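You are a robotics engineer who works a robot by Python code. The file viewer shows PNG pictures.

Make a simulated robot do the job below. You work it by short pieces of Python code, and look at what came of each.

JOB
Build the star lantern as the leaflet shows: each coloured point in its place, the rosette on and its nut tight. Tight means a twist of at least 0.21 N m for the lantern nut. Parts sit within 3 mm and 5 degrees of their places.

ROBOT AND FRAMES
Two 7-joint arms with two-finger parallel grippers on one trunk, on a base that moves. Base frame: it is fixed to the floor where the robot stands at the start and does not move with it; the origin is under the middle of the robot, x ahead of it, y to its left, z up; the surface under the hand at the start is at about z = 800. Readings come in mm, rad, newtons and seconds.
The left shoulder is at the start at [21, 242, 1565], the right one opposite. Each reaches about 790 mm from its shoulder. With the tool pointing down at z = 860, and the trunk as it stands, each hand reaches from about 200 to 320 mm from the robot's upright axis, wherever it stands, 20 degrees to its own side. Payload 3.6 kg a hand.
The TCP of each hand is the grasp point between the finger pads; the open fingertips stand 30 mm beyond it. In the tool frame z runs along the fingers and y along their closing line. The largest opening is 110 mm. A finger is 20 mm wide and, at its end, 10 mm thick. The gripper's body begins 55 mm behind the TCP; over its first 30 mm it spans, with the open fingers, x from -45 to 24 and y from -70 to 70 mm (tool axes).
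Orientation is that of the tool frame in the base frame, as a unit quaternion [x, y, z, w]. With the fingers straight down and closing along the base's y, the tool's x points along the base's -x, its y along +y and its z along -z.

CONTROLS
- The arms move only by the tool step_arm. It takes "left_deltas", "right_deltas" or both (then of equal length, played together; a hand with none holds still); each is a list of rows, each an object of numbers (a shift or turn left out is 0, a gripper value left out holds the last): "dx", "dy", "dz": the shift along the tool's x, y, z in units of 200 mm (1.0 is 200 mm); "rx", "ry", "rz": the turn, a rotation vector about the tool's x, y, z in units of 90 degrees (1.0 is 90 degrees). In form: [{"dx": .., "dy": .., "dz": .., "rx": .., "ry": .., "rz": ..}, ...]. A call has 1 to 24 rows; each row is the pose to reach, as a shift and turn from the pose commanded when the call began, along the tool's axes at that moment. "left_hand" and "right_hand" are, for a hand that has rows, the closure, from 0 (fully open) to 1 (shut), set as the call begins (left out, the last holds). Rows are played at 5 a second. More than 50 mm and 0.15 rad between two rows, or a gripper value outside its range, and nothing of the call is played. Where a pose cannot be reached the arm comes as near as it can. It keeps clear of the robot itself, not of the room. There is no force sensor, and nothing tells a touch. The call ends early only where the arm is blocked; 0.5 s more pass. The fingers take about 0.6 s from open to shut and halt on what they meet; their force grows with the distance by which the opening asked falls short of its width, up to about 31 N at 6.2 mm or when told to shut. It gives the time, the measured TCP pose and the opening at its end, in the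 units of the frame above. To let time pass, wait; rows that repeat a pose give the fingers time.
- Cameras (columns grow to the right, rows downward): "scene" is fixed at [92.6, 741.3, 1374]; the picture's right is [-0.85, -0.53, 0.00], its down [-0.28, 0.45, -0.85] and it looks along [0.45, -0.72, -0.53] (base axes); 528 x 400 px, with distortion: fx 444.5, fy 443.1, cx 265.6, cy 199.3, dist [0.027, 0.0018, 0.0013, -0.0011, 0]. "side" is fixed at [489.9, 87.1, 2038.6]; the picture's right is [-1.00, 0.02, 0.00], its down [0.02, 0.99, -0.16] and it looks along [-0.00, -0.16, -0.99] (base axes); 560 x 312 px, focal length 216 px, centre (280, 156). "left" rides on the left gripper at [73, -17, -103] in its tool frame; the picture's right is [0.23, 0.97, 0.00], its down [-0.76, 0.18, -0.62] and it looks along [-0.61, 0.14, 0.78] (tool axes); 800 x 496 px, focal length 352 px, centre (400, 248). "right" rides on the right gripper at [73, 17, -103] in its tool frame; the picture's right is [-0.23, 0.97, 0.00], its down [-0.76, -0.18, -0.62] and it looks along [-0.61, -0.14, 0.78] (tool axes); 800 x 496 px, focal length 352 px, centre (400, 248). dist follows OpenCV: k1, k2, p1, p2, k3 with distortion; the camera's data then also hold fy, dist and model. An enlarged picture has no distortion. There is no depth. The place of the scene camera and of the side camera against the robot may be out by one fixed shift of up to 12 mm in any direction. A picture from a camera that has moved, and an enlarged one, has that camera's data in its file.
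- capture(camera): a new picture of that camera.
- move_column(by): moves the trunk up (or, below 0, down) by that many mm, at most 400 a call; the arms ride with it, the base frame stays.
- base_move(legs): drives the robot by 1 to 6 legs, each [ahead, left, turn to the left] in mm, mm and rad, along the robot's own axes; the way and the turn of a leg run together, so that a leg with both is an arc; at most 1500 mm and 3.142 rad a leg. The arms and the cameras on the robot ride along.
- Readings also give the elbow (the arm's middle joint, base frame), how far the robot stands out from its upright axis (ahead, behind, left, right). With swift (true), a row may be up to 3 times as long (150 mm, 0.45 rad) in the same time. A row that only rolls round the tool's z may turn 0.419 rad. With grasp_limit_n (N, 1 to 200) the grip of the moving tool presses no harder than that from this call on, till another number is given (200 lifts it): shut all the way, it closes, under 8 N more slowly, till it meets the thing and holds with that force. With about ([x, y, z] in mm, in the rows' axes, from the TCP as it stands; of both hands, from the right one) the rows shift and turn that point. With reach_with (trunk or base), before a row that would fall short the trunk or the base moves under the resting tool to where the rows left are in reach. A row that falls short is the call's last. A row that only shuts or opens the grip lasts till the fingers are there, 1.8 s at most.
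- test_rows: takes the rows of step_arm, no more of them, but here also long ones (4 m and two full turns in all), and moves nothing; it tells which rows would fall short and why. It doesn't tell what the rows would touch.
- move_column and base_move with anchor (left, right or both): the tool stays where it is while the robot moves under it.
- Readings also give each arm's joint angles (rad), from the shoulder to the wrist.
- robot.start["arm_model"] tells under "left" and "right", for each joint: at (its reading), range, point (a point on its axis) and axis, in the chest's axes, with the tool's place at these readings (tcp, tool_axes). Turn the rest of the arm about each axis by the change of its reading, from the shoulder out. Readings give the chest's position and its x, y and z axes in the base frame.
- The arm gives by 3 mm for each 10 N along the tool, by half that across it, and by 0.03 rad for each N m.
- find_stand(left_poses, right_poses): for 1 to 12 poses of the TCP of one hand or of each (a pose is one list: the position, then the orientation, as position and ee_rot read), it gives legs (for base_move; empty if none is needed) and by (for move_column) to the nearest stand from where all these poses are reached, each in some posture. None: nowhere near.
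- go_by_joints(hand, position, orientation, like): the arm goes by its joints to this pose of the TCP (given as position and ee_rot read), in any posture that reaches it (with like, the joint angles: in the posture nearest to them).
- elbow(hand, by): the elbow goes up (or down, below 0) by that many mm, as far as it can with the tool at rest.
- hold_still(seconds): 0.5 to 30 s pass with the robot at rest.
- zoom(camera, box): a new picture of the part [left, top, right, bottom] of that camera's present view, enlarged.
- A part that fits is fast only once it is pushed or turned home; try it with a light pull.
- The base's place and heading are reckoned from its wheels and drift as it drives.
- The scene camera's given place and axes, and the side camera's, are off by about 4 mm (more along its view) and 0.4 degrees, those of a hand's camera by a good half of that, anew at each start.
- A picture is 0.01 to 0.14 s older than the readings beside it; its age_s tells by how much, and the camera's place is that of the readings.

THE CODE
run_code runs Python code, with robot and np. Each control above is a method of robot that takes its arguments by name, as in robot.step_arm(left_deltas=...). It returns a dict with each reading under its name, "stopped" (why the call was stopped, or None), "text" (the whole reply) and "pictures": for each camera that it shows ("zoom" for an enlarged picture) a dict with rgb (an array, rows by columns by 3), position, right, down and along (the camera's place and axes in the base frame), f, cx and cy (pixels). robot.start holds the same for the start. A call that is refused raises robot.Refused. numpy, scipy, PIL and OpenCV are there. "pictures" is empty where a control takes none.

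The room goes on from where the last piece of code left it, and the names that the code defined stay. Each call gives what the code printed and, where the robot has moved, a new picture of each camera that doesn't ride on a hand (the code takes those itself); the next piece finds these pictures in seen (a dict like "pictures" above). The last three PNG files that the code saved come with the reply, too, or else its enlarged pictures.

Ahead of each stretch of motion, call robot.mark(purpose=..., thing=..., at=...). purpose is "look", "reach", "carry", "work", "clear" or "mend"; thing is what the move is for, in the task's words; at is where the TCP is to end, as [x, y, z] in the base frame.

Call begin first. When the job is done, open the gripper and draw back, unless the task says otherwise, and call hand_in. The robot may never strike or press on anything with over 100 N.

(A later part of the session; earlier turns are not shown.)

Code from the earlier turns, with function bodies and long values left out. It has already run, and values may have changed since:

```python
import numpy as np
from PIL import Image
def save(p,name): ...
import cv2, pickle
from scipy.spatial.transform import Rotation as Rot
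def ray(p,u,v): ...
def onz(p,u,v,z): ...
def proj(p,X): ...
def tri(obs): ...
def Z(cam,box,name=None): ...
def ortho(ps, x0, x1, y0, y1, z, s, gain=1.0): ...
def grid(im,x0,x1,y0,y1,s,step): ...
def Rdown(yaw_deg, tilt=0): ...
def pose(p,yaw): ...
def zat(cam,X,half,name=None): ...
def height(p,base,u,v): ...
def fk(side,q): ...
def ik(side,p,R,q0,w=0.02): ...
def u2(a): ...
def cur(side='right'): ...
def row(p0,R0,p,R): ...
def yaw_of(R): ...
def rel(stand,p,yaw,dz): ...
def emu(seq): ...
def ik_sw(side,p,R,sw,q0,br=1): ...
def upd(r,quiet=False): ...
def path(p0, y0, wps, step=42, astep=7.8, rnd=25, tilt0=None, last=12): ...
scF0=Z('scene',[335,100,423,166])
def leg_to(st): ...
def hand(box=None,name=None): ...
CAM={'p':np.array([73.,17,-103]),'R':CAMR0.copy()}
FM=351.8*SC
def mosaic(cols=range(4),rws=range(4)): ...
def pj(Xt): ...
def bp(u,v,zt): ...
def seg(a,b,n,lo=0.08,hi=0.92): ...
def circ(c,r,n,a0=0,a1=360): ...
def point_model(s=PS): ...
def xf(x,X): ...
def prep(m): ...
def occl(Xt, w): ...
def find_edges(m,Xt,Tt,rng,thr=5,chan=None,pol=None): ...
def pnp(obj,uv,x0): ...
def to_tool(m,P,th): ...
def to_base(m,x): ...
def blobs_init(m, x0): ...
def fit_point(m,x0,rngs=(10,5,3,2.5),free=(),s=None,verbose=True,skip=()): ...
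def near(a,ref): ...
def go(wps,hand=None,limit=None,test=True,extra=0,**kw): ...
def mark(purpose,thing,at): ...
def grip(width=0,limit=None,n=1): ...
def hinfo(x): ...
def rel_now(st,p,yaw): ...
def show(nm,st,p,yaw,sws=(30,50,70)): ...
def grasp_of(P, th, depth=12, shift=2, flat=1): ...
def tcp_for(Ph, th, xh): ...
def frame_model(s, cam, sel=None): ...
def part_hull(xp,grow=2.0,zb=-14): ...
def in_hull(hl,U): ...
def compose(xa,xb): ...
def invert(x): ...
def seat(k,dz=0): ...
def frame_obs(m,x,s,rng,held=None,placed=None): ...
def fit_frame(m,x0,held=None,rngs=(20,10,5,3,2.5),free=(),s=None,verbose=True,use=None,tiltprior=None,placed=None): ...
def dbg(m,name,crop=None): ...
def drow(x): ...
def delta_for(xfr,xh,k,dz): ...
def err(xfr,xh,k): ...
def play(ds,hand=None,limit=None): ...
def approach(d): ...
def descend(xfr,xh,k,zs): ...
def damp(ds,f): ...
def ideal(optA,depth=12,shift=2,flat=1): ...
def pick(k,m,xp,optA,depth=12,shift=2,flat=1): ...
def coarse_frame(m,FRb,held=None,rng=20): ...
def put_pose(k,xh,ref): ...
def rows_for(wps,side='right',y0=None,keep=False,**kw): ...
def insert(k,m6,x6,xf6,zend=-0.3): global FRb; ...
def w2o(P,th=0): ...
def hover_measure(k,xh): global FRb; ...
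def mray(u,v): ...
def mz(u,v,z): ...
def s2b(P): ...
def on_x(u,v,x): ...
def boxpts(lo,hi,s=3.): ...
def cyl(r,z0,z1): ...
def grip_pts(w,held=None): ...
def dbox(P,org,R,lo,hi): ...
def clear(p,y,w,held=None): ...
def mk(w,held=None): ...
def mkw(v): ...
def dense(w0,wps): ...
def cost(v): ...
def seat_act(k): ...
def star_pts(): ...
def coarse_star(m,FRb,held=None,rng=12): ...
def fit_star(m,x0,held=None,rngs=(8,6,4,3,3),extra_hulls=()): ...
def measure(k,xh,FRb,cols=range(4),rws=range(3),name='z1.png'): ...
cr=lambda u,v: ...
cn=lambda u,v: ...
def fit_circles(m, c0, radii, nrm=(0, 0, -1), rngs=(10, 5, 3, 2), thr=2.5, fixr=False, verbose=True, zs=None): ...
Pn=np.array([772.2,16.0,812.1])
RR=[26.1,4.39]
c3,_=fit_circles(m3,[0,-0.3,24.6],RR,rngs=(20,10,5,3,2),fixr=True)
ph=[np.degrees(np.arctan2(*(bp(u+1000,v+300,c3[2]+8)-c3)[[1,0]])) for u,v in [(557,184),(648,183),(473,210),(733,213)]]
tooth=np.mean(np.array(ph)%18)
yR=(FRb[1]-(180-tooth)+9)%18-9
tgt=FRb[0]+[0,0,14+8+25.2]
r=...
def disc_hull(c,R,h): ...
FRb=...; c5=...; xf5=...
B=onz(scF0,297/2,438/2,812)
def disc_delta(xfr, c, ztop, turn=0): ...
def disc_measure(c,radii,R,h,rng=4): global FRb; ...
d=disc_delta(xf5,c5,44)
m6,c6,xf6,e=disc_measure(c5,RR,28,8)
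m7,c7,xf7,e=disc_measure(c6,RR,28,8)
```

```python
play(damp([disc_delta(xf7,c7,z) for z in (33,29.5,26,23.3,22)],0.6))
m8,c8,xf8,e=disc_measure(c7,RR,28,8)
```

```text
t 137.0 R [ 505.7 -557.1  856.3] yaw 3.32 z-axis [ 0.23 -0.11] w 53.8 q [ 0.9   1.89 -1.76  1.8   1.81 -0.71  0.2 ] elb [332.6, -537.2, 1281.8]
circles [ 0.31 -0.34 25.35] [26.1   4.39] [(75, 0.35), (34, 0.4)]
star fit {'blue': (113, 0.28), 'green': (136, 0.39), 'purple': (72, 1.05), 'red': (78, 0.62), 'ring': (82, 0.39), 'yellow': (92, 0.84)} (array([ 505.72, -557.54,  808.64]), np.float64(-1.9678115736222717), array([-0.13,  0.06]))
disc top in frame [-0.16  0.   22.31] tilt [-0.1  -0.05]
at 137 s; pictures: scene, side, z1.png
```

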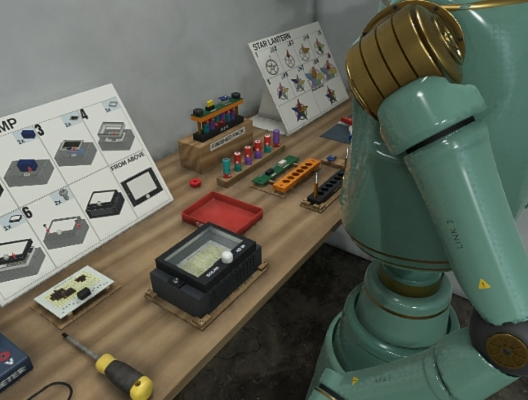

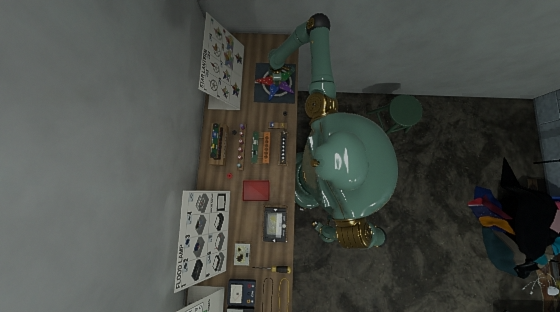

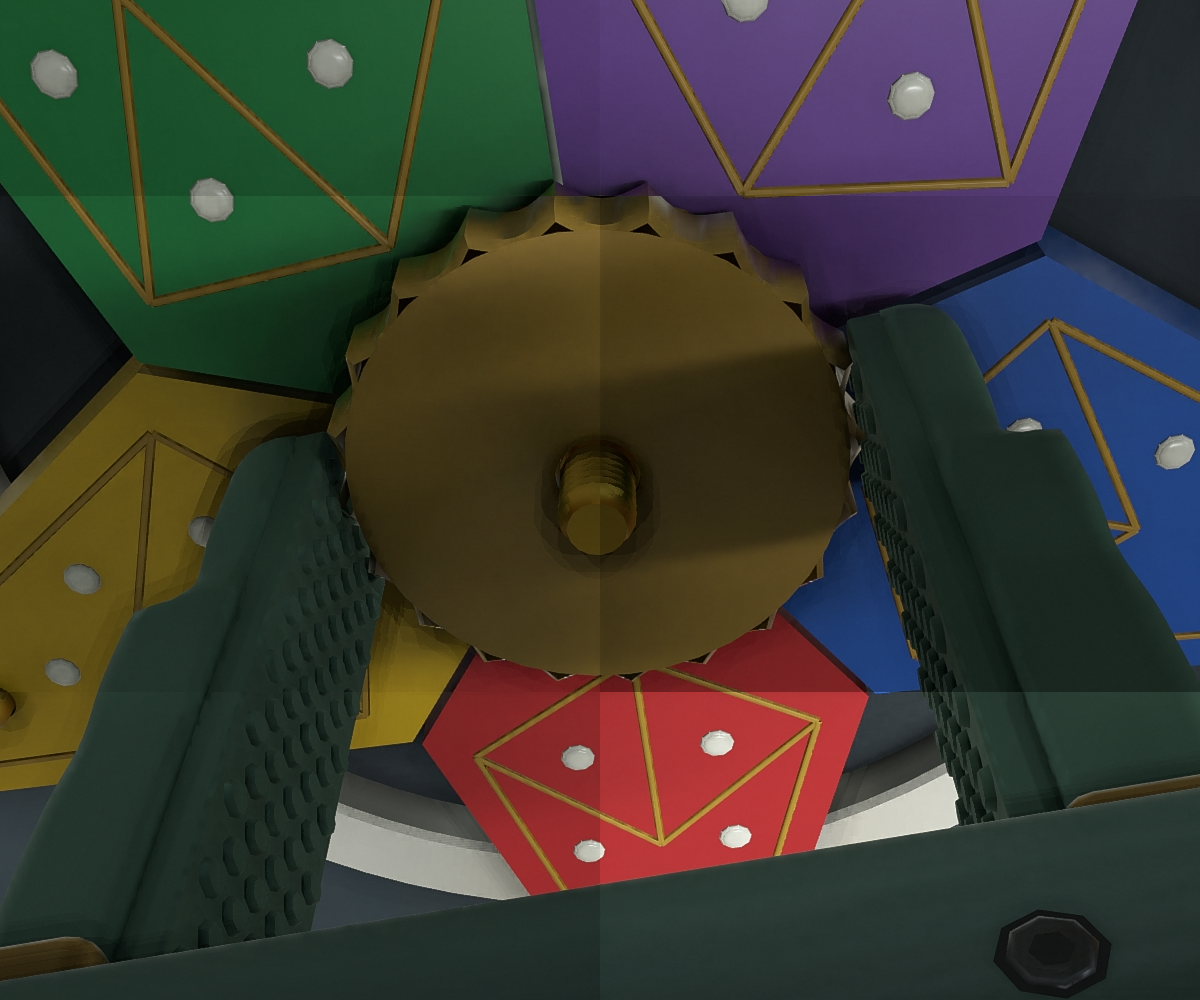

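```python
zs_=Z('right',[333,158,467,241]); im=np.clip(zs_['rgb'].astype(float)*3.0,0,255).astype(np.uint8)
Image.fromarray(im[100:400,270:530]).resize((1040,1200),Image.BICUBIC).save('z1.png')
for uv in [(597,527)]:
    d_=np.array([(uv[0]+1000-1599.5)/FM,(uv[1]+300-991.5)/FM,1])@CAM['R']; xi_=invert(xf8); o=xf(xi_,CAM['p']); d_=Rot.from_rotvec(xi_[3:]).apply(d_); t=-(o[:2]@d_[:2])/(d_[:2]@d_[:2]); print('stud top',o+t*d_)
cam_f=xf(invert(xf8),CAM['p']); an=np.degrees(np.arctan2(cam_f[1],cam_f[0]))
A_,Zz=np.meshgrid(np.arange(-80,80,0.4),np.arange(33,19,-0.025)); Pp_=np.stack([3.9*np.cos(np.radians(an+A_)),3.9*np.sin(np.radians(an+A_)),Zz],-1)
U=pj(xf(xf8,Pp_.reshape(-1,3))).reshape(Zz.shape+(2,)); k=zs_['f']/FM
un=cv2.remap(im,((U[...,0]-1599.5)*k+zs_['cx']-.5).astype(np.float32),((U[...,1]-991.5)*k+zs_['cy']-.5).astype(np.float32),cv2.INTER_CUBIC); Image.fromarray(un).resize((800,1120)).save('z2.png')
```

```text
stud top [-0.01 -0.04 31.77]
at 137 s; pictures: z1.png, z2.png
```

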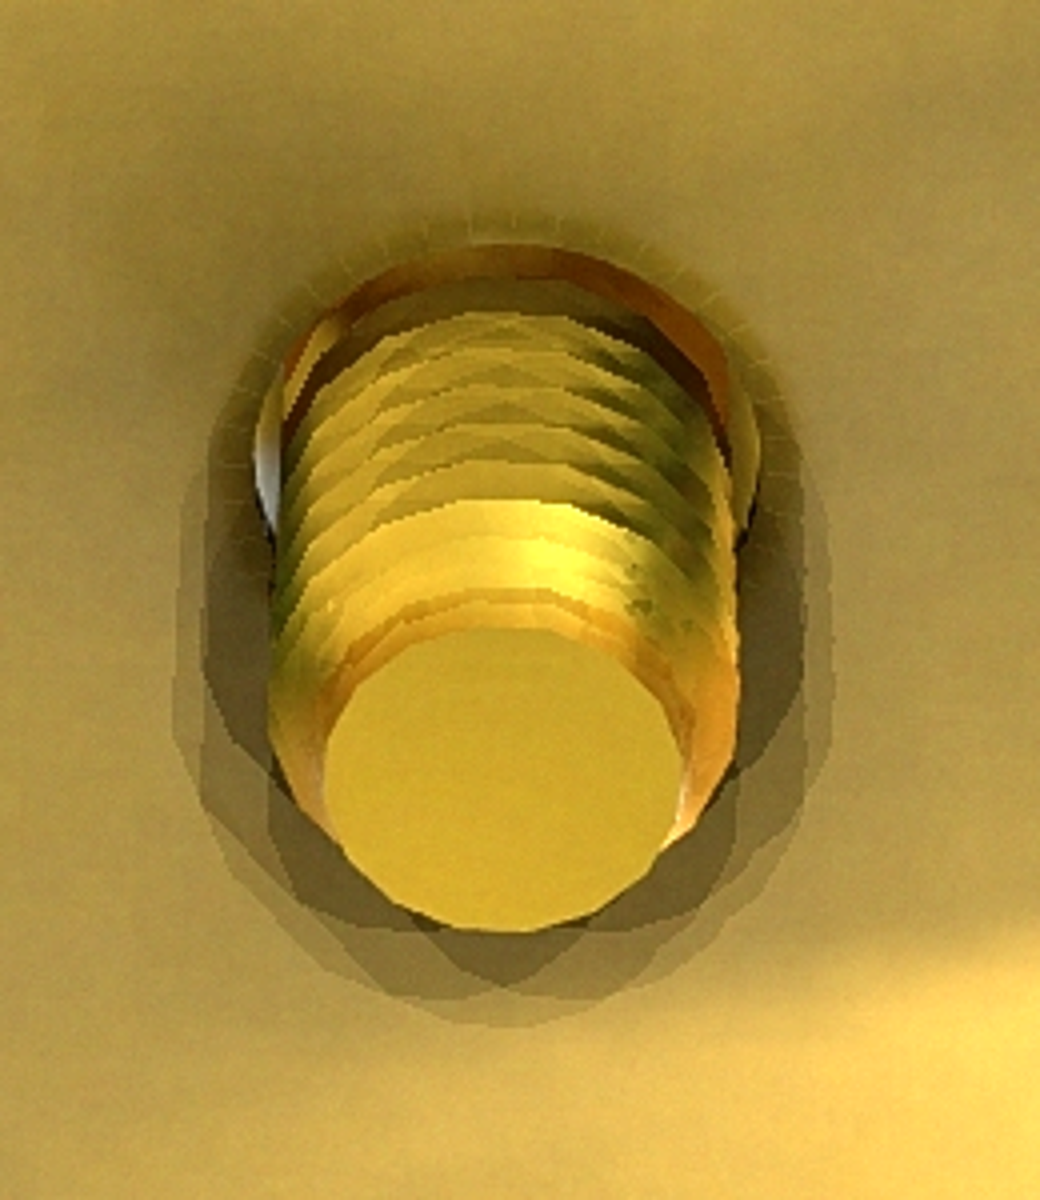

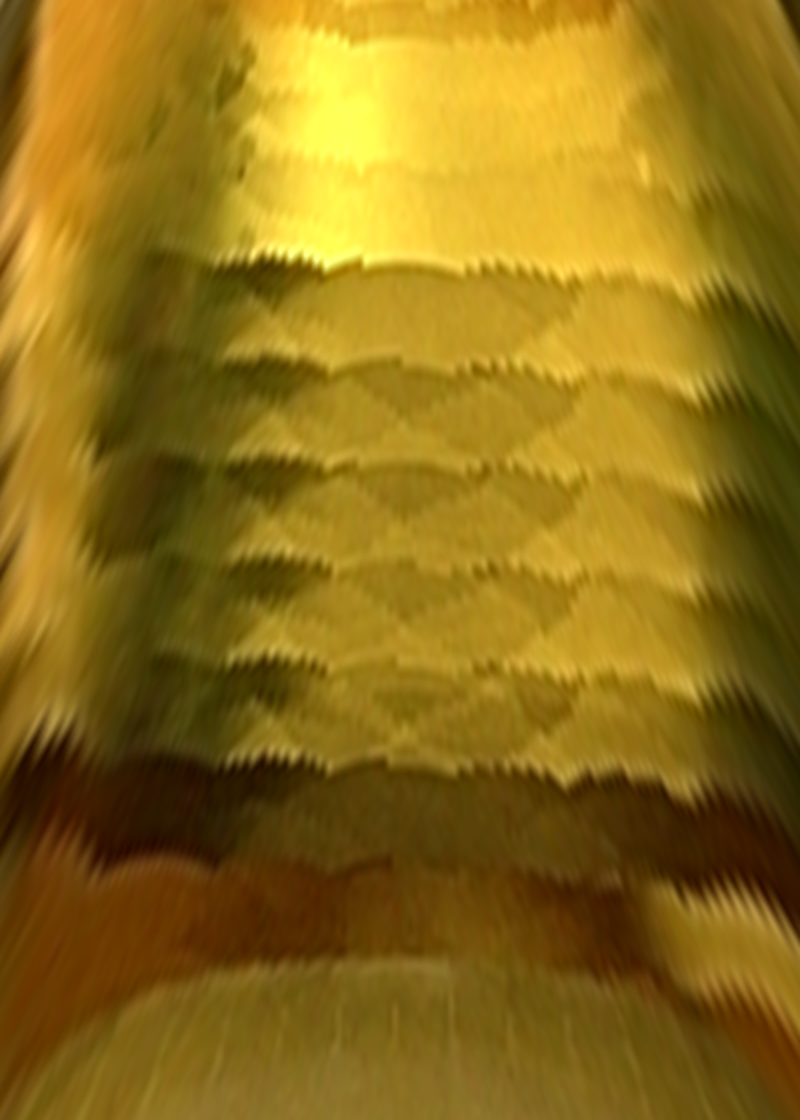

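```python
p0,R0=cur()
mark('clear','rosette',p0+[0,0,50])
grip(64)
gN=Pn+[0,0,19.7]; mark('reach','nut',gN)
yN=45
r=go([(p0+[0,0,60],5),([650,-250,935],25),([750,-10,925],yN-3),(gN+[-2,0,55],yN)],y0=3,rnd=22,step=48,last=14,hand=50)
if r:
    m1=mosaic(cols=(1,2),rws=(0,1,2)); Image.fromarray(m1['rgb'][:1300,1000:2200]).save('z1.png'); print(pj(to_tool(m1,Pn,0)[:3])-[1000,0])
```

```text
t 137.6 R [ 505.8 -557.3  856. ] yaw 3.32 z-axis [ 0.23 -0.11] w 63.8 q [ 0.9   1.89 -1.76  1.8   1.81 -0.71  0.2 ] elb [335.5, -541.7, 1279.1]
17 rows
t 141.5 R [766.7  17.5 886.2] yaw 45.03 z-axis [-0.06 -0.15] w 53.6 q [ 1.21  0.26 -1.28  1.18  1.69 -1.86  0.88] elb [608.4, -223.0, 1100.0]
[570.37 620.59]
at 141 s; pictures: scene, side, z1.png
```

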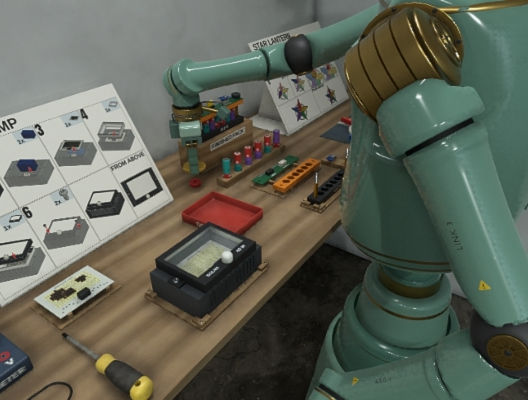

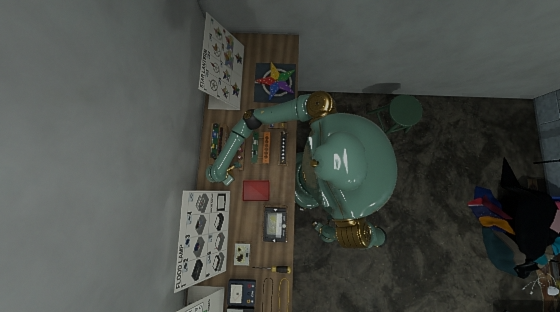

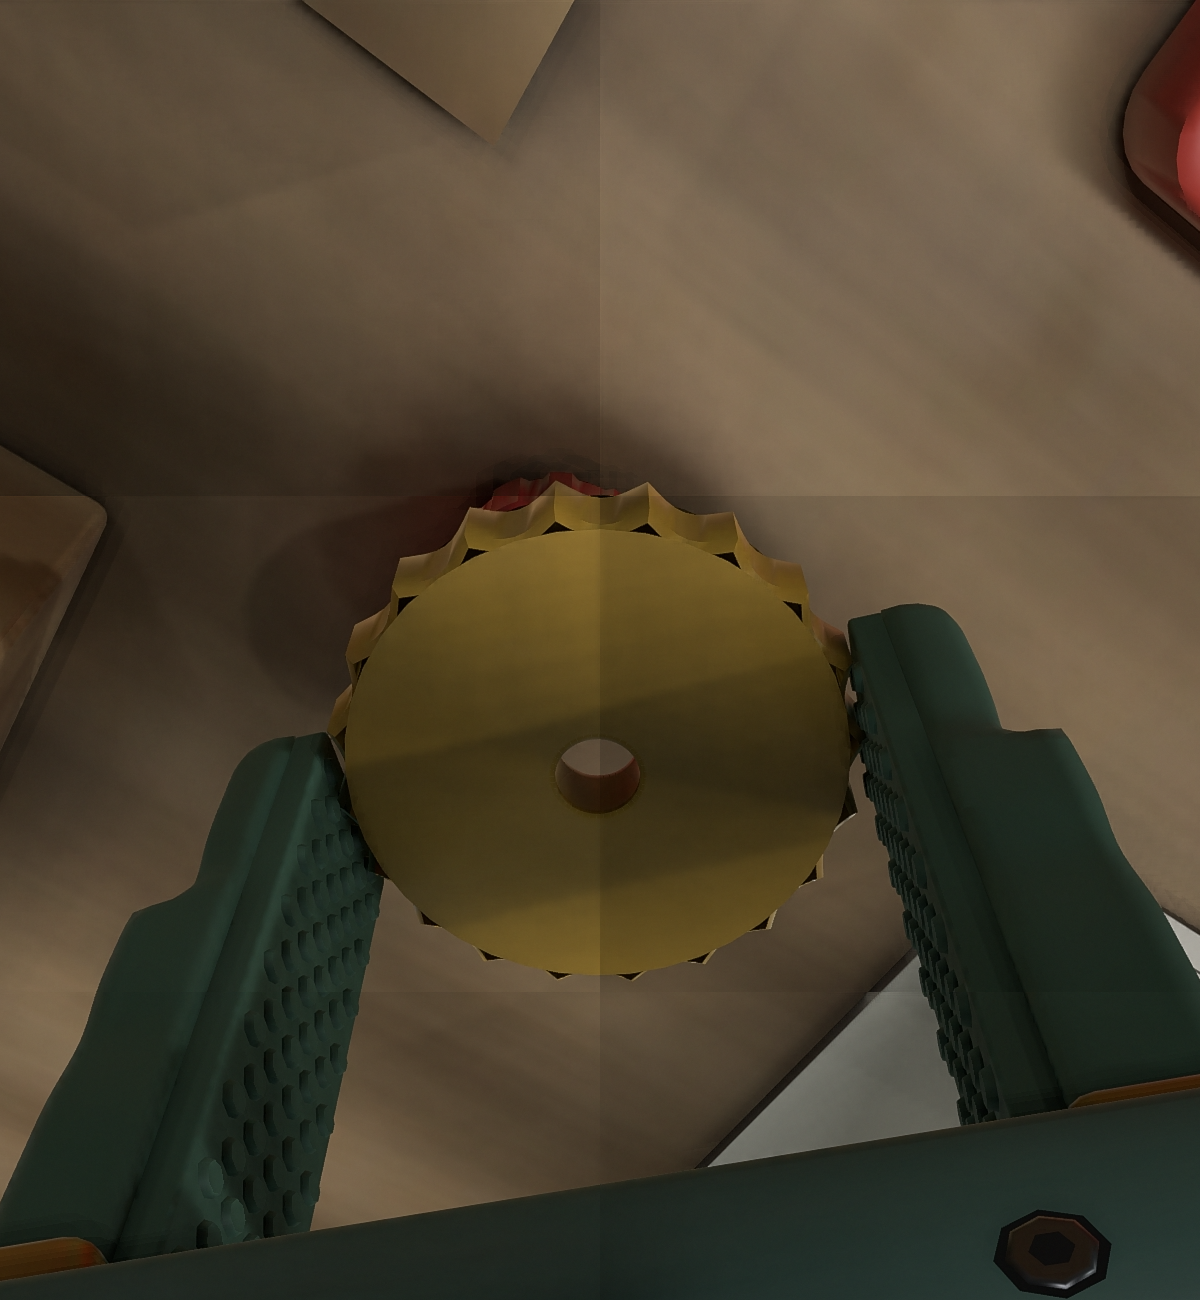

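```python
c3,_=fit_circles(m1,c8,RR,fixr=True)
tgt=FRb[0]+[0,0,14+8+25.2]
mark('mend','rosette',tgt)
r=go([([750,-10,925],43),([650,-250,935],25),([545,-490,915],6),(tgt+[0,0,40],yR)],y0=45,rnd=22,step=48,last=13,hand=0)
if r and r['right_gripper_width']>50:
    m5,c5,xf5,e=disc_measure(c3,RR,28,8,rng=12); dbg(m5,'z1.png',(600,0,2600,1400))
```

```text
circles [ 0.38 -0.34 25.35] [26.1   4.39] [(76, 0.37), (46, 0.4)]
16 rows
t 145.1 R [ 508.2 -559.   893.7] yaw 3.67 z-axis [-0.23  0.11] w 53.4 q [ 0.82  1.98 -1.61  1.86  1.92 -0.81  0.16] elb [323.9, -532.3, 1307.1]
circles [ 0.37 -0.34 25.39] [26.1   4.39] [(70, 0.37), (43, 0.23)]
star fit {'blue': (130, 0.19), 'green': (153, 0.36), 'purple': (90, 1.17), 'red': (75, 0.47), 'ring': (93, 0.21), 'yellow': (130, 0.68)} (array([ 504.26, -557.04,  807.68]), np.float64(-1.8721676065657447), array([-0.03,  0.02]))
disc top in frame [ 3.6  -2.18 60.63] tilt [0.25 0.15]
at 145 s; pictures: scene, side, z1.png
```

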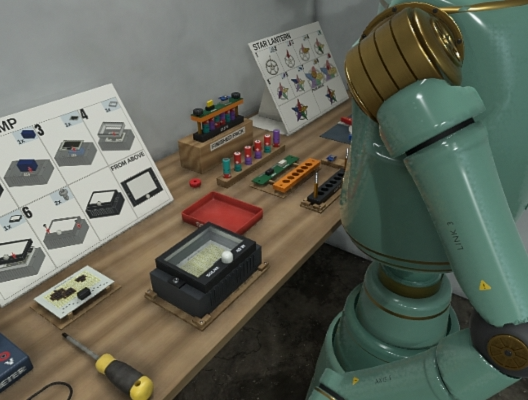

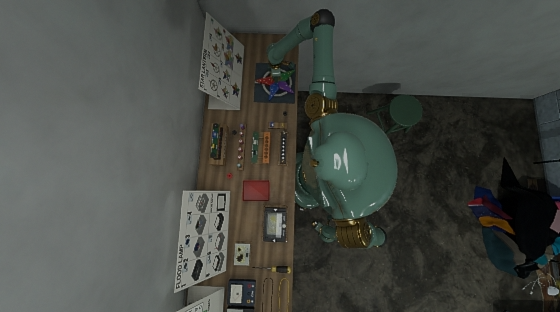

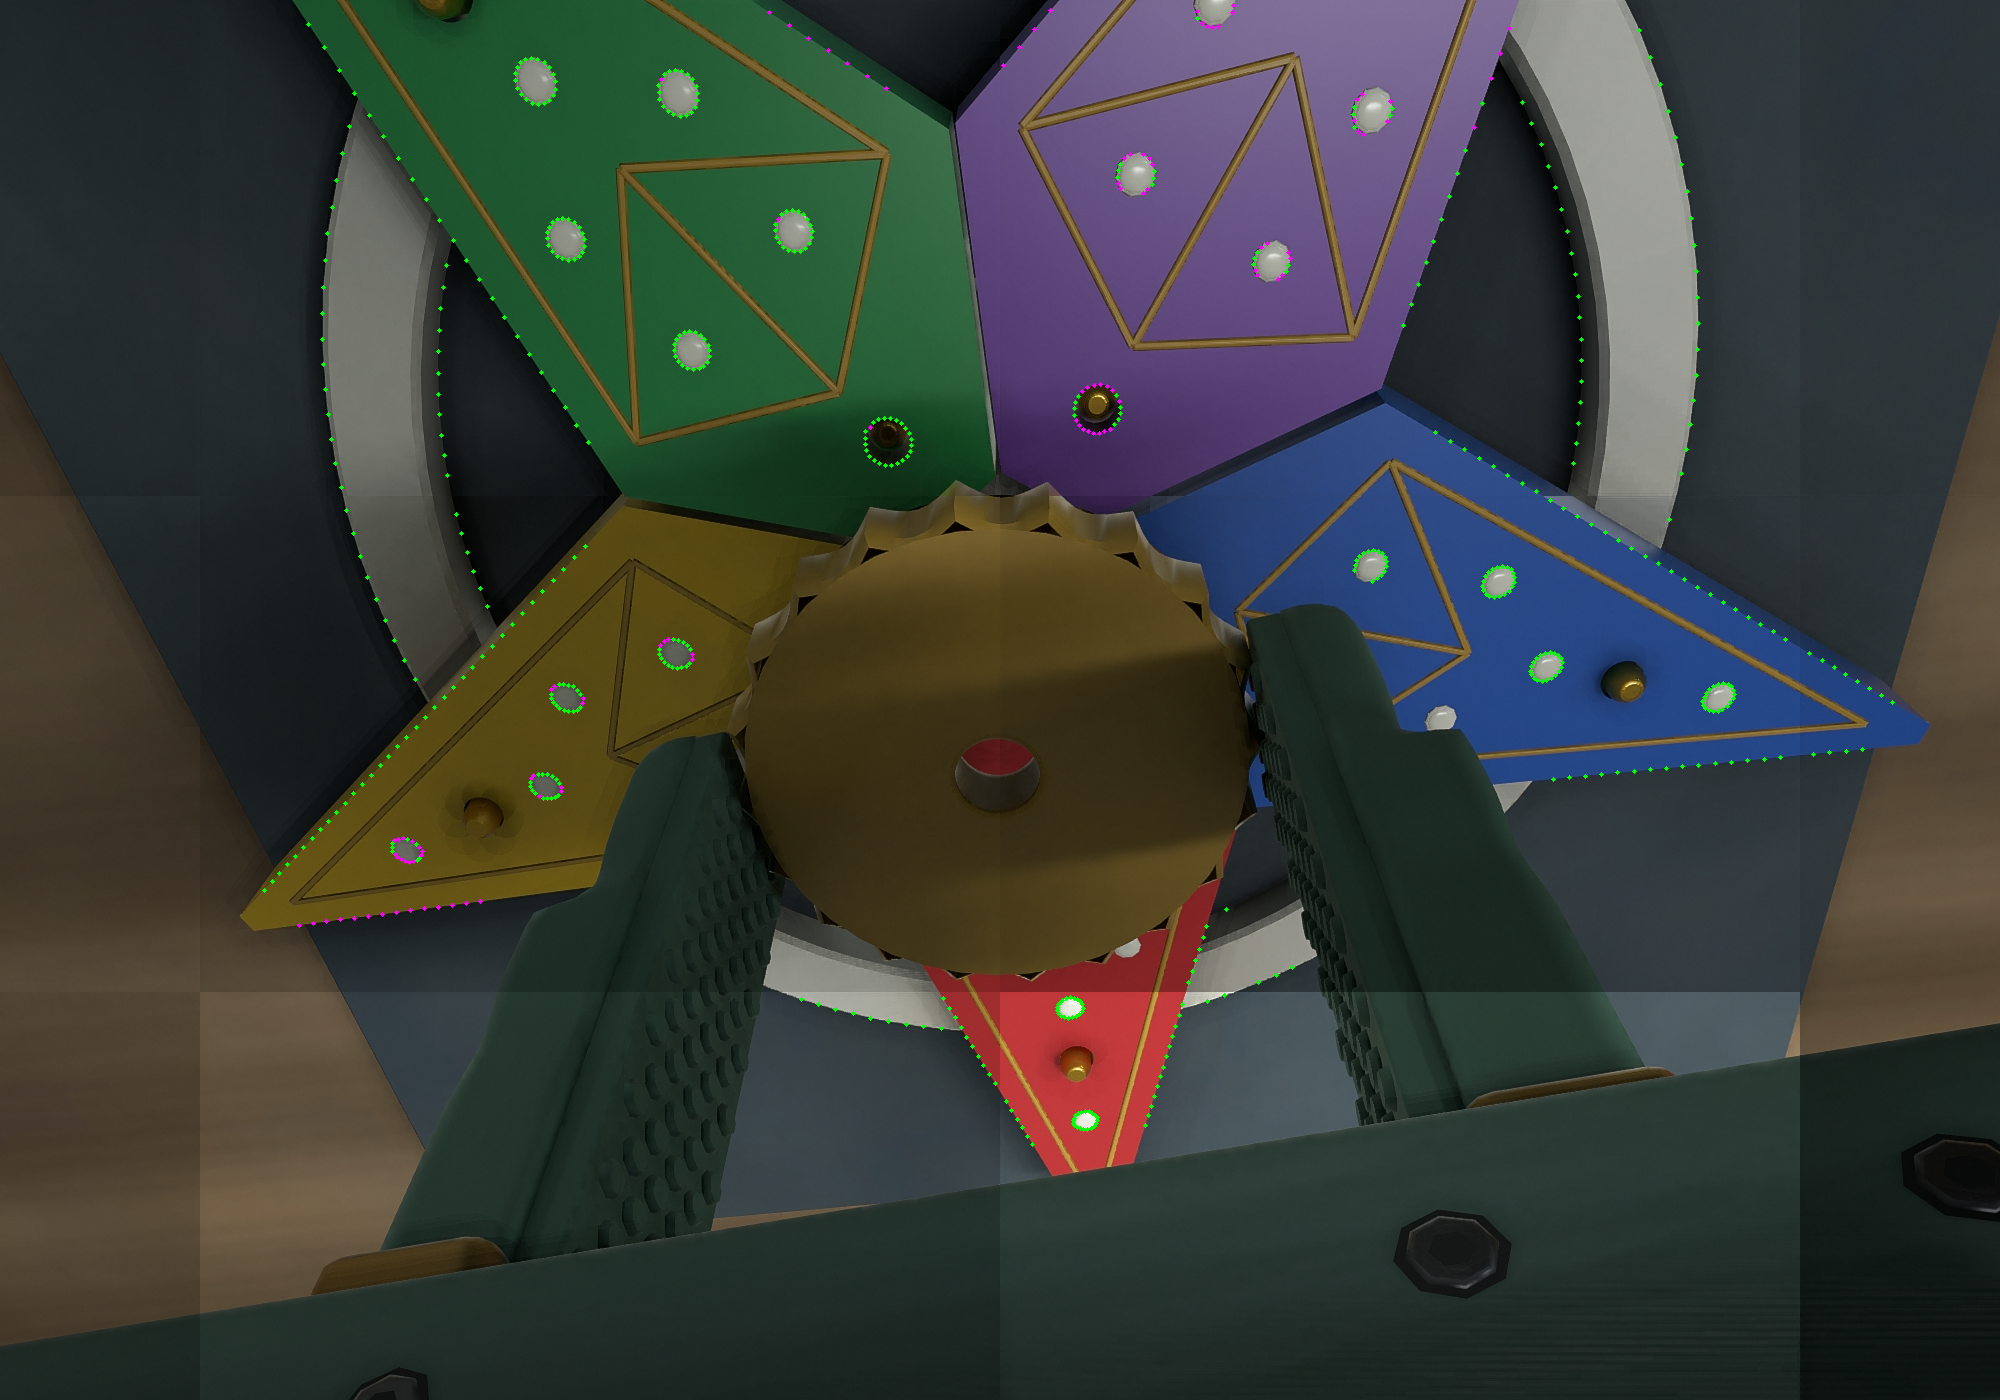

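```python
mark('mend','rosette',tgt)
d=disc_delta(xf5,c5,43); play([d*[.6,.6,.35,.6,.6,.6],d*[1,1,.75,1,1,1],d*[1,1,.95,1,1,1],d])
m6,c6,xf6,e=disc_measure(c5,RR,28,8)
if np.hypot(*e[:2])<1.3:
    play(damp([disc_delta(xf6,c6,z) for z in (41.5,39.5,37,35)],0.6))
    m7,c7,xf7,e=disc_measure(c6,RR,28,8)
    if np.hypot(*e[:2])<1.1 and e[2]<36.2:
        play(damp([disc_delta(xf7,c7,z) for z in (33,29.5,26,23.3,22)],0.6))
        m8,c8,xf8,e=disc_measure(c7,RR,28,8)
```

```text
t 146.1 R [ 504.4 -556.5  875.9] yaw 3.67 z-axis [0.46 0.01] w 53.4 q [ 0.81  1.95 -1.65  1.85  1.86 -0.72  0.17] elb [328.9, -537.9, 1297.0]
circles [ 0.36 -0.36 25.39] [26.1   4.39] [(68, 0.41), (44, 0.13)]
star fit {'blue': (114, 0.22), 'green': (135, 0.4), 'purple': (84, 1.31), 'red': (90, 0.44), 'ring': (86, 0.29), 'yellow': (99, 0.73)} (array([ 505.29, -557.45,  808.11]), np.float64(-1.9383449284801908), array([-0.18, -0.01]))
disc top in frame [-0.9   0.55 42.4 ] tilt [-0.28 -0.01]
t 147.2 R [ 504.7 -556.8  870.5] yaw 3.55 z-axis [ 0.01 -0.23] w 53.4 q [ 0.8   1.92 -1.65  1.83  1.85 -0.72  0.18] elb [334.1, -536.6, 1293.6]
circles [ 0.4  -0.35 25.32] [26.1   4.39] [(66, 0.37), (46, 0.1)]
star fit {'blue': (113, 0.21), 'green': (136, 0.4), 'purple': (75, 1.33), 'red': (89, 0.46), 'ring': (87, 0.29), 'yellow': (98, 0.75)} (array([ 503.67, -557.19,  809.55]), np.float64(-2.007095206014053), array([-0.16, -0.01]))
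disc top in frame [ 0.76 -0.06 35.64] tilt [ 0.17 -0.23]
t 148.7 R [ 505.7 -556.2  855.6] yaw 3.55 z-axis [0.1  0.35] w 53.4 q [ 0.8   1.89 -1.68  1.8   1.85 -0.68  0.16] elb [341.9, -537.6, 1285.8]
circles [ 0.37 -0.33 25.39] [26.1   4.39] [(72, 0.47), (37, 0.54)]
star fit {'blue': (110, 0.23), 'green': (133, 0.44), 'purple': (74, 1.17), 'red': (80, 0.61), 'ring': (80, 0.25), 'yellow': (98, 0.81)} (array([ 505.38, -556.78,  807.78]), np.float64(-1.9770651620441564), array([-0.02, -0.01]))
disc top in frame [ 0.01  0.39 22.42] tilt [-0.11  0.33]
at 149 s; pictures: scene, side, z1.png
```

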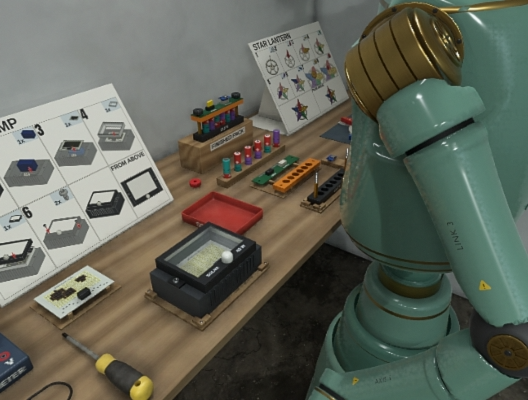

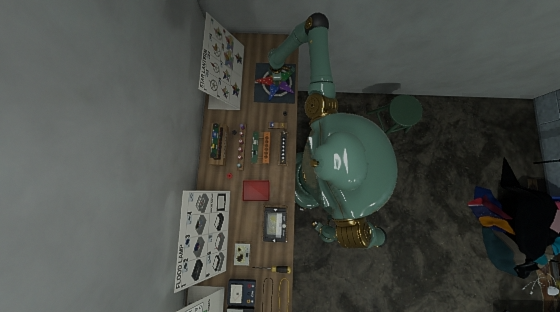

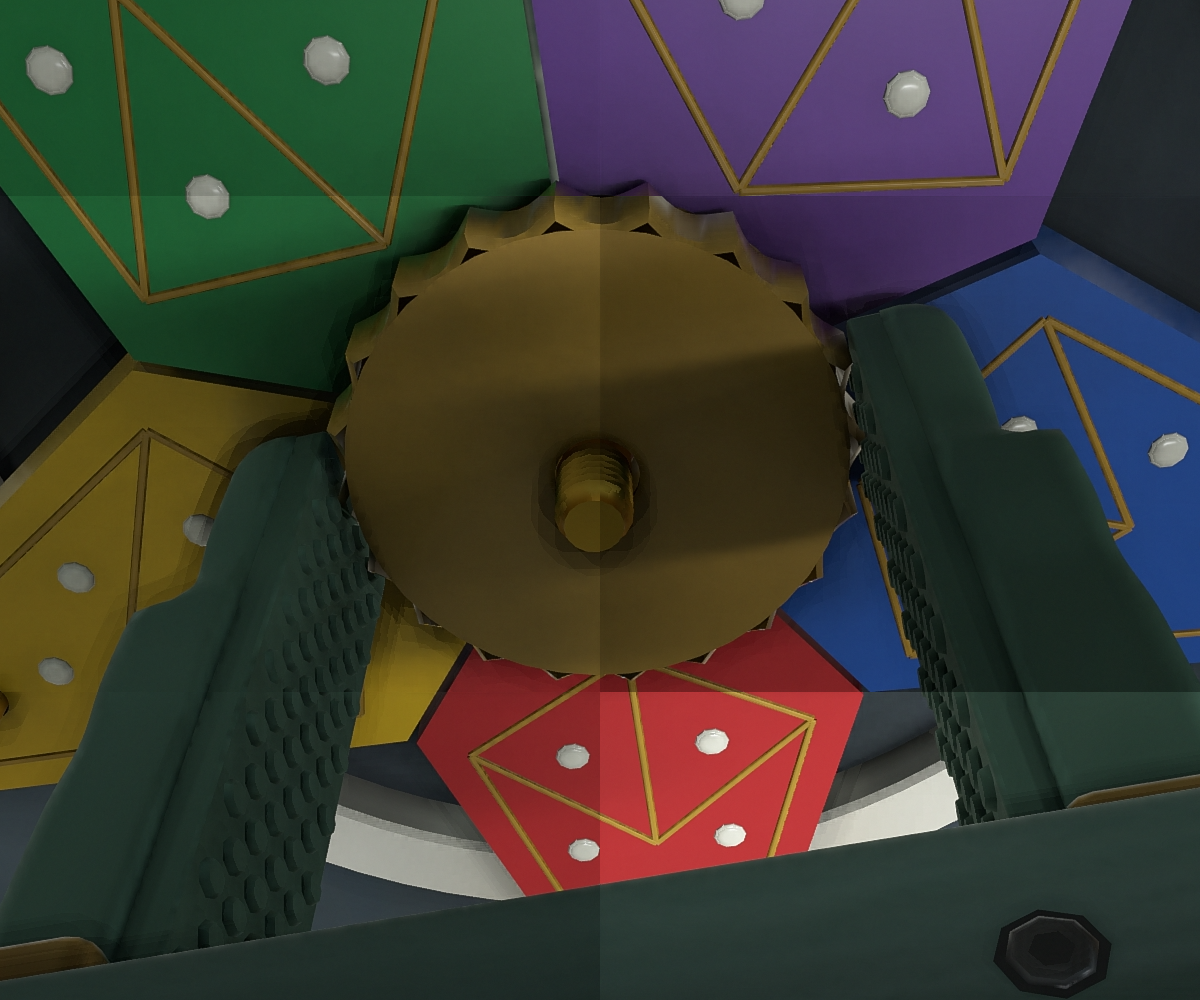

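```python
p0,R0=cur()
mark('clear','rosette',p0+[0,0,50])
grip(66)
mark('reach','nut',gN)
r=go([(p0+[0,0,60],5),([650,-250,935],25),([750,-10,925],yN-3),(gN+[-2,0,50],yN)],y0=3,rnd=22,step=48,last=14)
if r:
    m1=mosaic(cols=(1,2),rws=(0,1,2)); c0=to_tool(m1,Pn,0)[:3]; print(c0,pj(c0)-[1000,0])
    red=(m1['rgb'][...,0]>2.0*m1['rgb'][...,1])&(m1['rgb'][...,0]>50)
    c1,rr=fit_circles(m1,c0,[14.0,4.35],rngs=(30,20,10,5,3,2),fixr=True); print(m1['tcp']+m1['R'].apply(c1)); dbg(m1,'z1.png',(1000,200,2200,1100))
```

```text
t 149.2 R [ 505.8 -556.5  855.2] yaw 3.55 z-axis [0.1  0.46] w 65.8 q [ 0.8   1.89 -1.68  1.8   1.85 -0.68  0.15] elb [341.9, -537.6, 1285.8]
17 rows
t 153.9 R [770.6  15.1 878.3] yaw 45.03 z-axis [-0.12 -0.3 ] w 65.8 q [ 1.18  0.25 -1.24  1.16  1.65 -1.88  0.86] elb [602.1, -217.9, 1092.0]
[-2.11 -0.35 66.19] [602.02 632.27]
circles [-1.43 -1.66 66.1 ] [14.    4.35] [(80, 0.19), (44, 0.19)]
[772.64  14.59 812.2 ]
at 154 s; pictures: scene, side, z1.png
```

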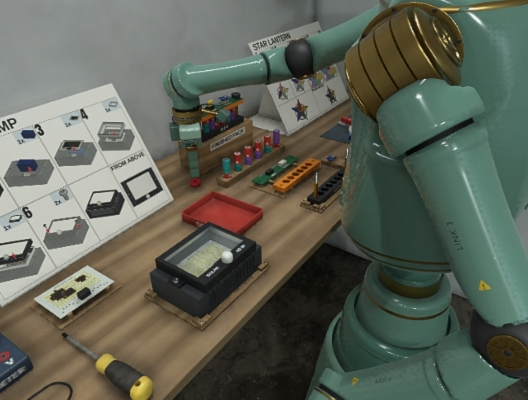

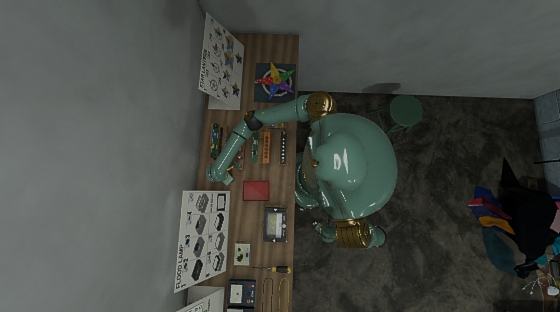

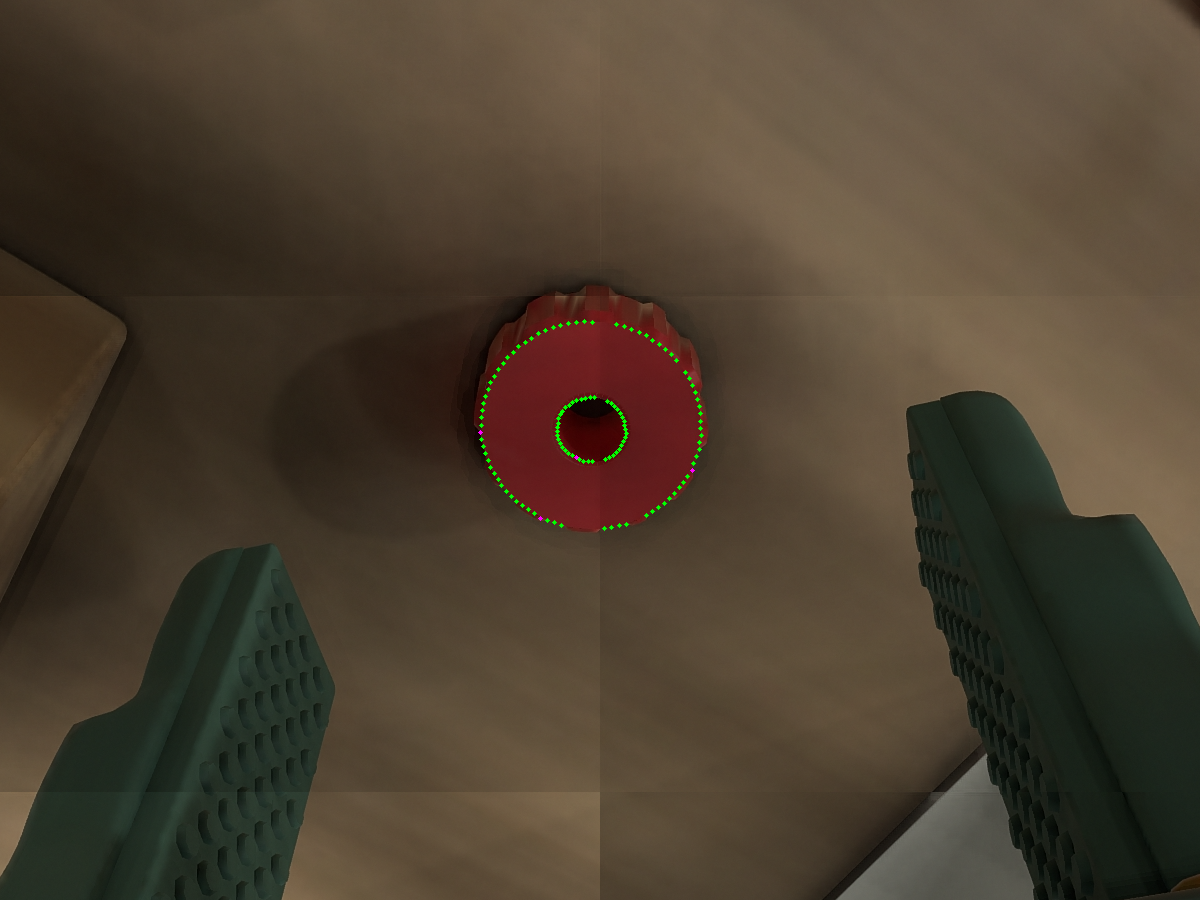

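```python
RN=[14.0,4.35]; AX=np.array([-0.6,-0.33])
d=np.r_[c1-[*AX,20.5],0,0,0]
play([d*[.5,.5,.25,0,0,0],d*[1,1,.6,0,0,0],d*[1,1,.85,0,0,0],d*[1,1,.96,0,0,0],d],hand=44)
m2=mosaic(cols=(1,2),rws=(1,)); c2,_=fit_circles(m2,[*AX,20.5],RN,rngs=(20,10,5,3,2),fixr=True)
if np.abs(c2-[*AX,20.5]).max()<2:
    grip(0,200)
    m3=mosaic(cols=(1,2),rws=(0,1,2)); c3,_=fit_circles(m3,[c2[0],AX[1],c2[2]],RN,rngs=(20,10,5,3,2),fixr=True); dbg(m3,'z1.png',(1200,400,2000,1100))
```

```text
t 155.4 R [772.8  12.4 832.7] yaw 45.03 z-axis [-0.17 -0.19] w 43.5 q [ 1.12  0.2  -1.24  1.02  1.54 -1.75  0.73] elb [594.7, -205.2, 1072.3]
circles [-0.02  0.15 20.63] [14.    4.35] [(82, 0.26), (46, 0.2)]
t 155.9 R [773.1  12.5 832.7] yaw 45.03 z-axis [-0.34 -0.39] w 28.8 q [ 1.12  0.2  -1.24  1.02  1.54 -1.75  0.73] elb [595.0, -208.0, 1074.9]
circles [ 0.12 -0.25 20.62] [14.    4.35] [(59, 0.22), (44, 0.16)]
at 156 s; pictures: scene, side, z1.png
```

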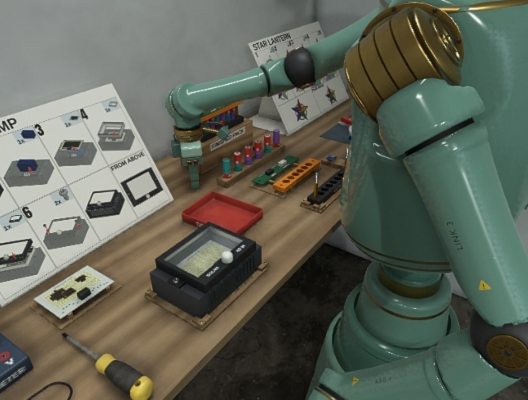

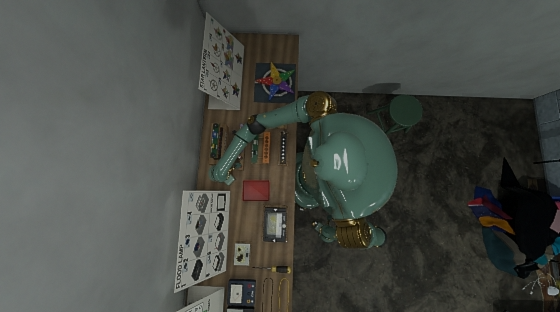

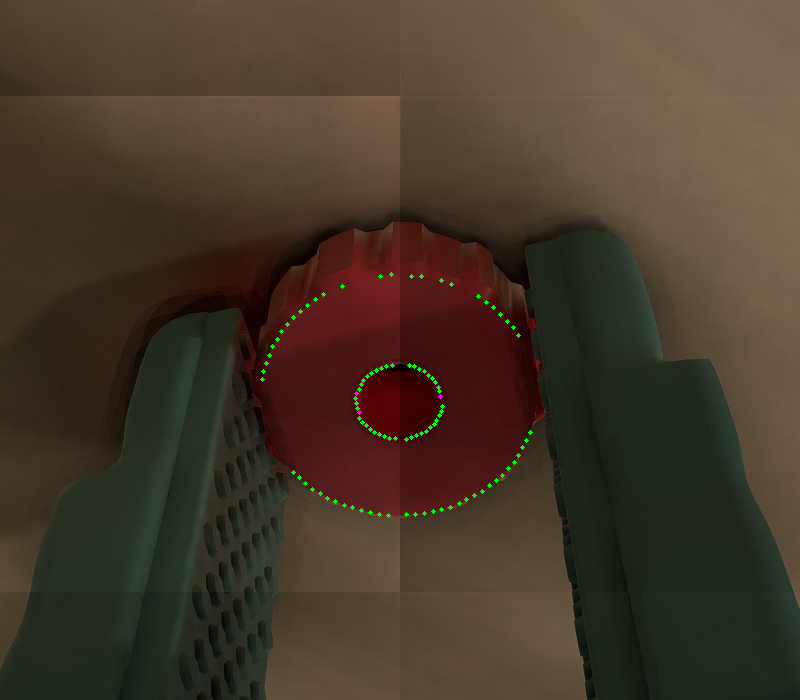

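```python
p0,R0=cur(); tgt=FRb[0]+[-1,0,46+20.6]
mark('carry','nut',tgt)
r=go([(p0+[-5,0,95],50),([650,-250,935],110),([545,-490,918],160),(tgt+[0,0,25],170)],y0=45,rnd=22,step=48,astep=8.3,last=13)
if r and r['right_gripper_width']>25:
    print(r['text'])
    ROSH=None
    def ros_hull(xfr): return cv2.convexHull(pj(xf(xfr,np.vstack([circ((0,0,z),29.5,36)[0] for z in (14,22)]))).astype(np.float32))
    def nut_measure(c,rng=4,nrngs=(10,5,3,2),name='z1.png'):
        global FRb
        m=mosaic(rws=range(3)); c,_=fit_circles(m,c,RN,fixr=True,rngs=nrngs); hl=disc_hull(c,15,14)
        x0=coarse_star(m,FRb,hl,rng=rng); xfr=fit_star(m,x0,hl,extra_hulls=[ros_hull(x0)]); e=xf(invert(xfr),c); FRb=to_base(m,xfr)[:2]
        ex=Rot.from_rotvec(xfr[3:]).inv().apply([-1,0,0]); m['yaw_rel']=np.degrees(np.arctan2(ex[1],ex[0]))
        print('nut top in frame',e,'tilt',np.degrees(Rot.from_rotvec(xfr[3:]).apply([0,0,1])[:2]),'hand yaw vs star %.2f'%m['yaw_rel'])
        Image.fromarray(m['rgb'][200:1200,1000:2200]).save(name); return m,c,xfr,e
    m5,c5,xf5,e=nut_measure(c3,rng=10)
```

```text
19 rows
t 160.9 R [ 501.9 -554.6  897.7] yaw 169.79 z-axis [ 0.34 -0.03] w 28.8 q [ 0.66  1.99 -1.53  1.89  1.92 -0.69 -2.76] elb [334.3, -531.2, 1320.3]
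t: 160.9
left_position: [215.1, 338.1, 570.5]
left_ee_rot: [-0.479, 0.878, 0.003, 0.001]
left_gripper_width: 110.0
left_joint angles: [-0.585, 0.333, -0.096, 1.47, 0.504, -0.881, 1.11]
left_elbow: [40.8, 306.3, 989.6]
right_position: [501.9, -554.6, 897.7]
right_ee_rot: [0.996, -0.089, 0.003, 0.0]
right_gripper_width: 28.8
right_joint angles: [0.656, 1.991, -1.527, 1.89, 1.916, -0.689, -2.759]
right_elbow: [334.3, -531.2, 1320.3]
right joints allow a turn about the tool's z of: [6.283, -0.175]
trunk travel left (down, up): [-350.0, 413.0]
robot x, y, heading: [217.3, -5.5, 0.21]
stands out: [253.0, 304.0, 401.0, 665.0]
chest position: [253.2, 3.0, 1237.9]
chest axes: [[0.9728, 0.2064, -0.1055], [-0.2076, 0.9782, 0.0002], [0.1032, 0.0217, 0.9944]]
circles [ 0.13 -0.25 20.39] [14.    4.35] [(65, 0.25), (38, 0.56)]
star fit {'blue': (191, 0.28), 'green': (114, 0.36), 'purple': (57, 1.28), 'red': (87, 0.55), 'ring': (102, 0.18), 'yellow': (144, 0.67)} (array([ 502.85, -557.08,  808.86]), np.float64(-2.017871702050376), array([0. , 0.1]))
nut top in frame [-0.75  2.55 68.46] tilt [ 0.33 -0.13] hand yaw vs star 171.80
at 161 s; pictures: scene, side, z1.png
```

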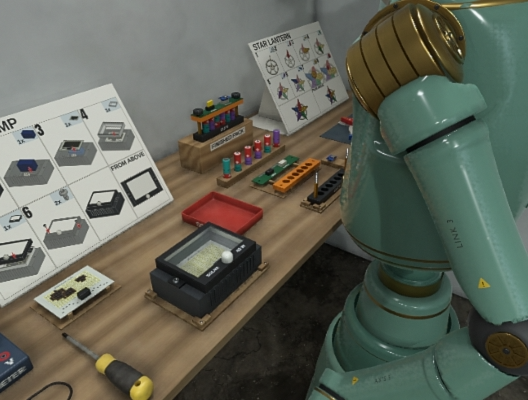

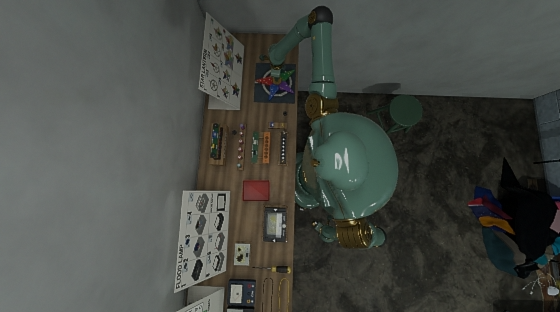

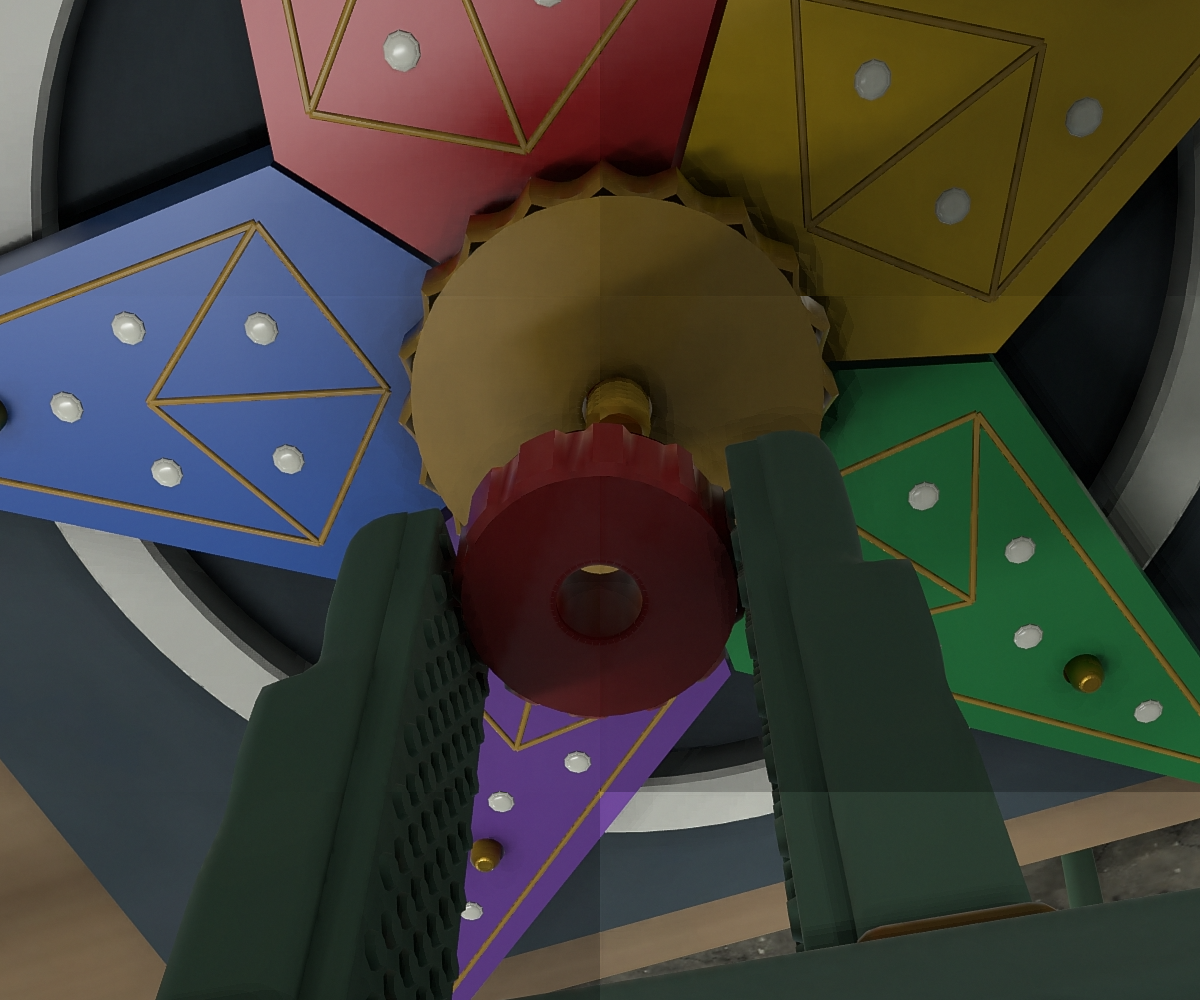

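```python
mark('carry','nut',FRb[0]+[0,0,43+20.5])
d=disc_delta(xf5,c5,48.5); play([d*[.6,.6,.35,.6,.6,.6],d*[1,1,.75,1,1,1],d*[1,1,.95,1,1,1],d])
m6,c6,xf6,e=nut_measure(c5)
if np.hypot(*e[:2])<1.3:
    play(damp([disc_delta(xf6,c6,z) for z in (47,45.5,44,42.5)],0.6))
    m7,c7,xf7,e=nut_measure(c6)
```

```text
t 162.0 R [ 502.  -556.2  878.1] yaw 169.90 z-axis [-0.25 -0.21] w 28.8 q [ 0.64  1.94 -1.55  1.84  1.89 -0.66 -2.75] elb [342.4, -533.4, 1309.5]
circles [ 0.09 -0.26 20.47] [14.    4.35] [(62, 0.28), (35, 0.41)]
star fit {'blue': (186, 0.28), 'green': (104, 0.36), 'purple': (60, 1.19), 'red': (92, 0.63), 'ring': (91, 0.2), 'yellow': (148, 0.69)} (array([ 502.9 , -556.42,  808.75]), np.float64(-1.9447533030022353), array([0.17, 0.09]))
nut top in frame [-1.01  0.28 48.88] tilt [-0.06  0.13] hand yaw vs star 171.85
t 163.3 R [ 502.8 -556.7  870.7] yaw 169.90 z-axis [0.12 0.1 ] w 28.8 q [ 0.64  1.92 -1.56  1.83  1.88 -0.64 -2.76] elb [345.0, -533.2, 1302.3]
circles [-0.1  -0.28 20.76] [14.    4.35] [(63, 0.2), (41, 0.26)]
star fit {'blue': (188, 0.33), 'green': (92, 0.67), 'purple': (50, 0.5), 'red': (72, 1.27), 'ring': (90, 0.25), 'yellow': (163, 0.66)} (array([ 502.81, -556.28,  808.23]), np.float64(-2.0509702803480576), array([ 0.05, -0.02]))
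nut top in frame [-0.05 -0.08 41.71] tilt [ 0.15 -0.12] hand yaw vs star 171.95
at 163 s; pictures: scene, side, z1.png
```

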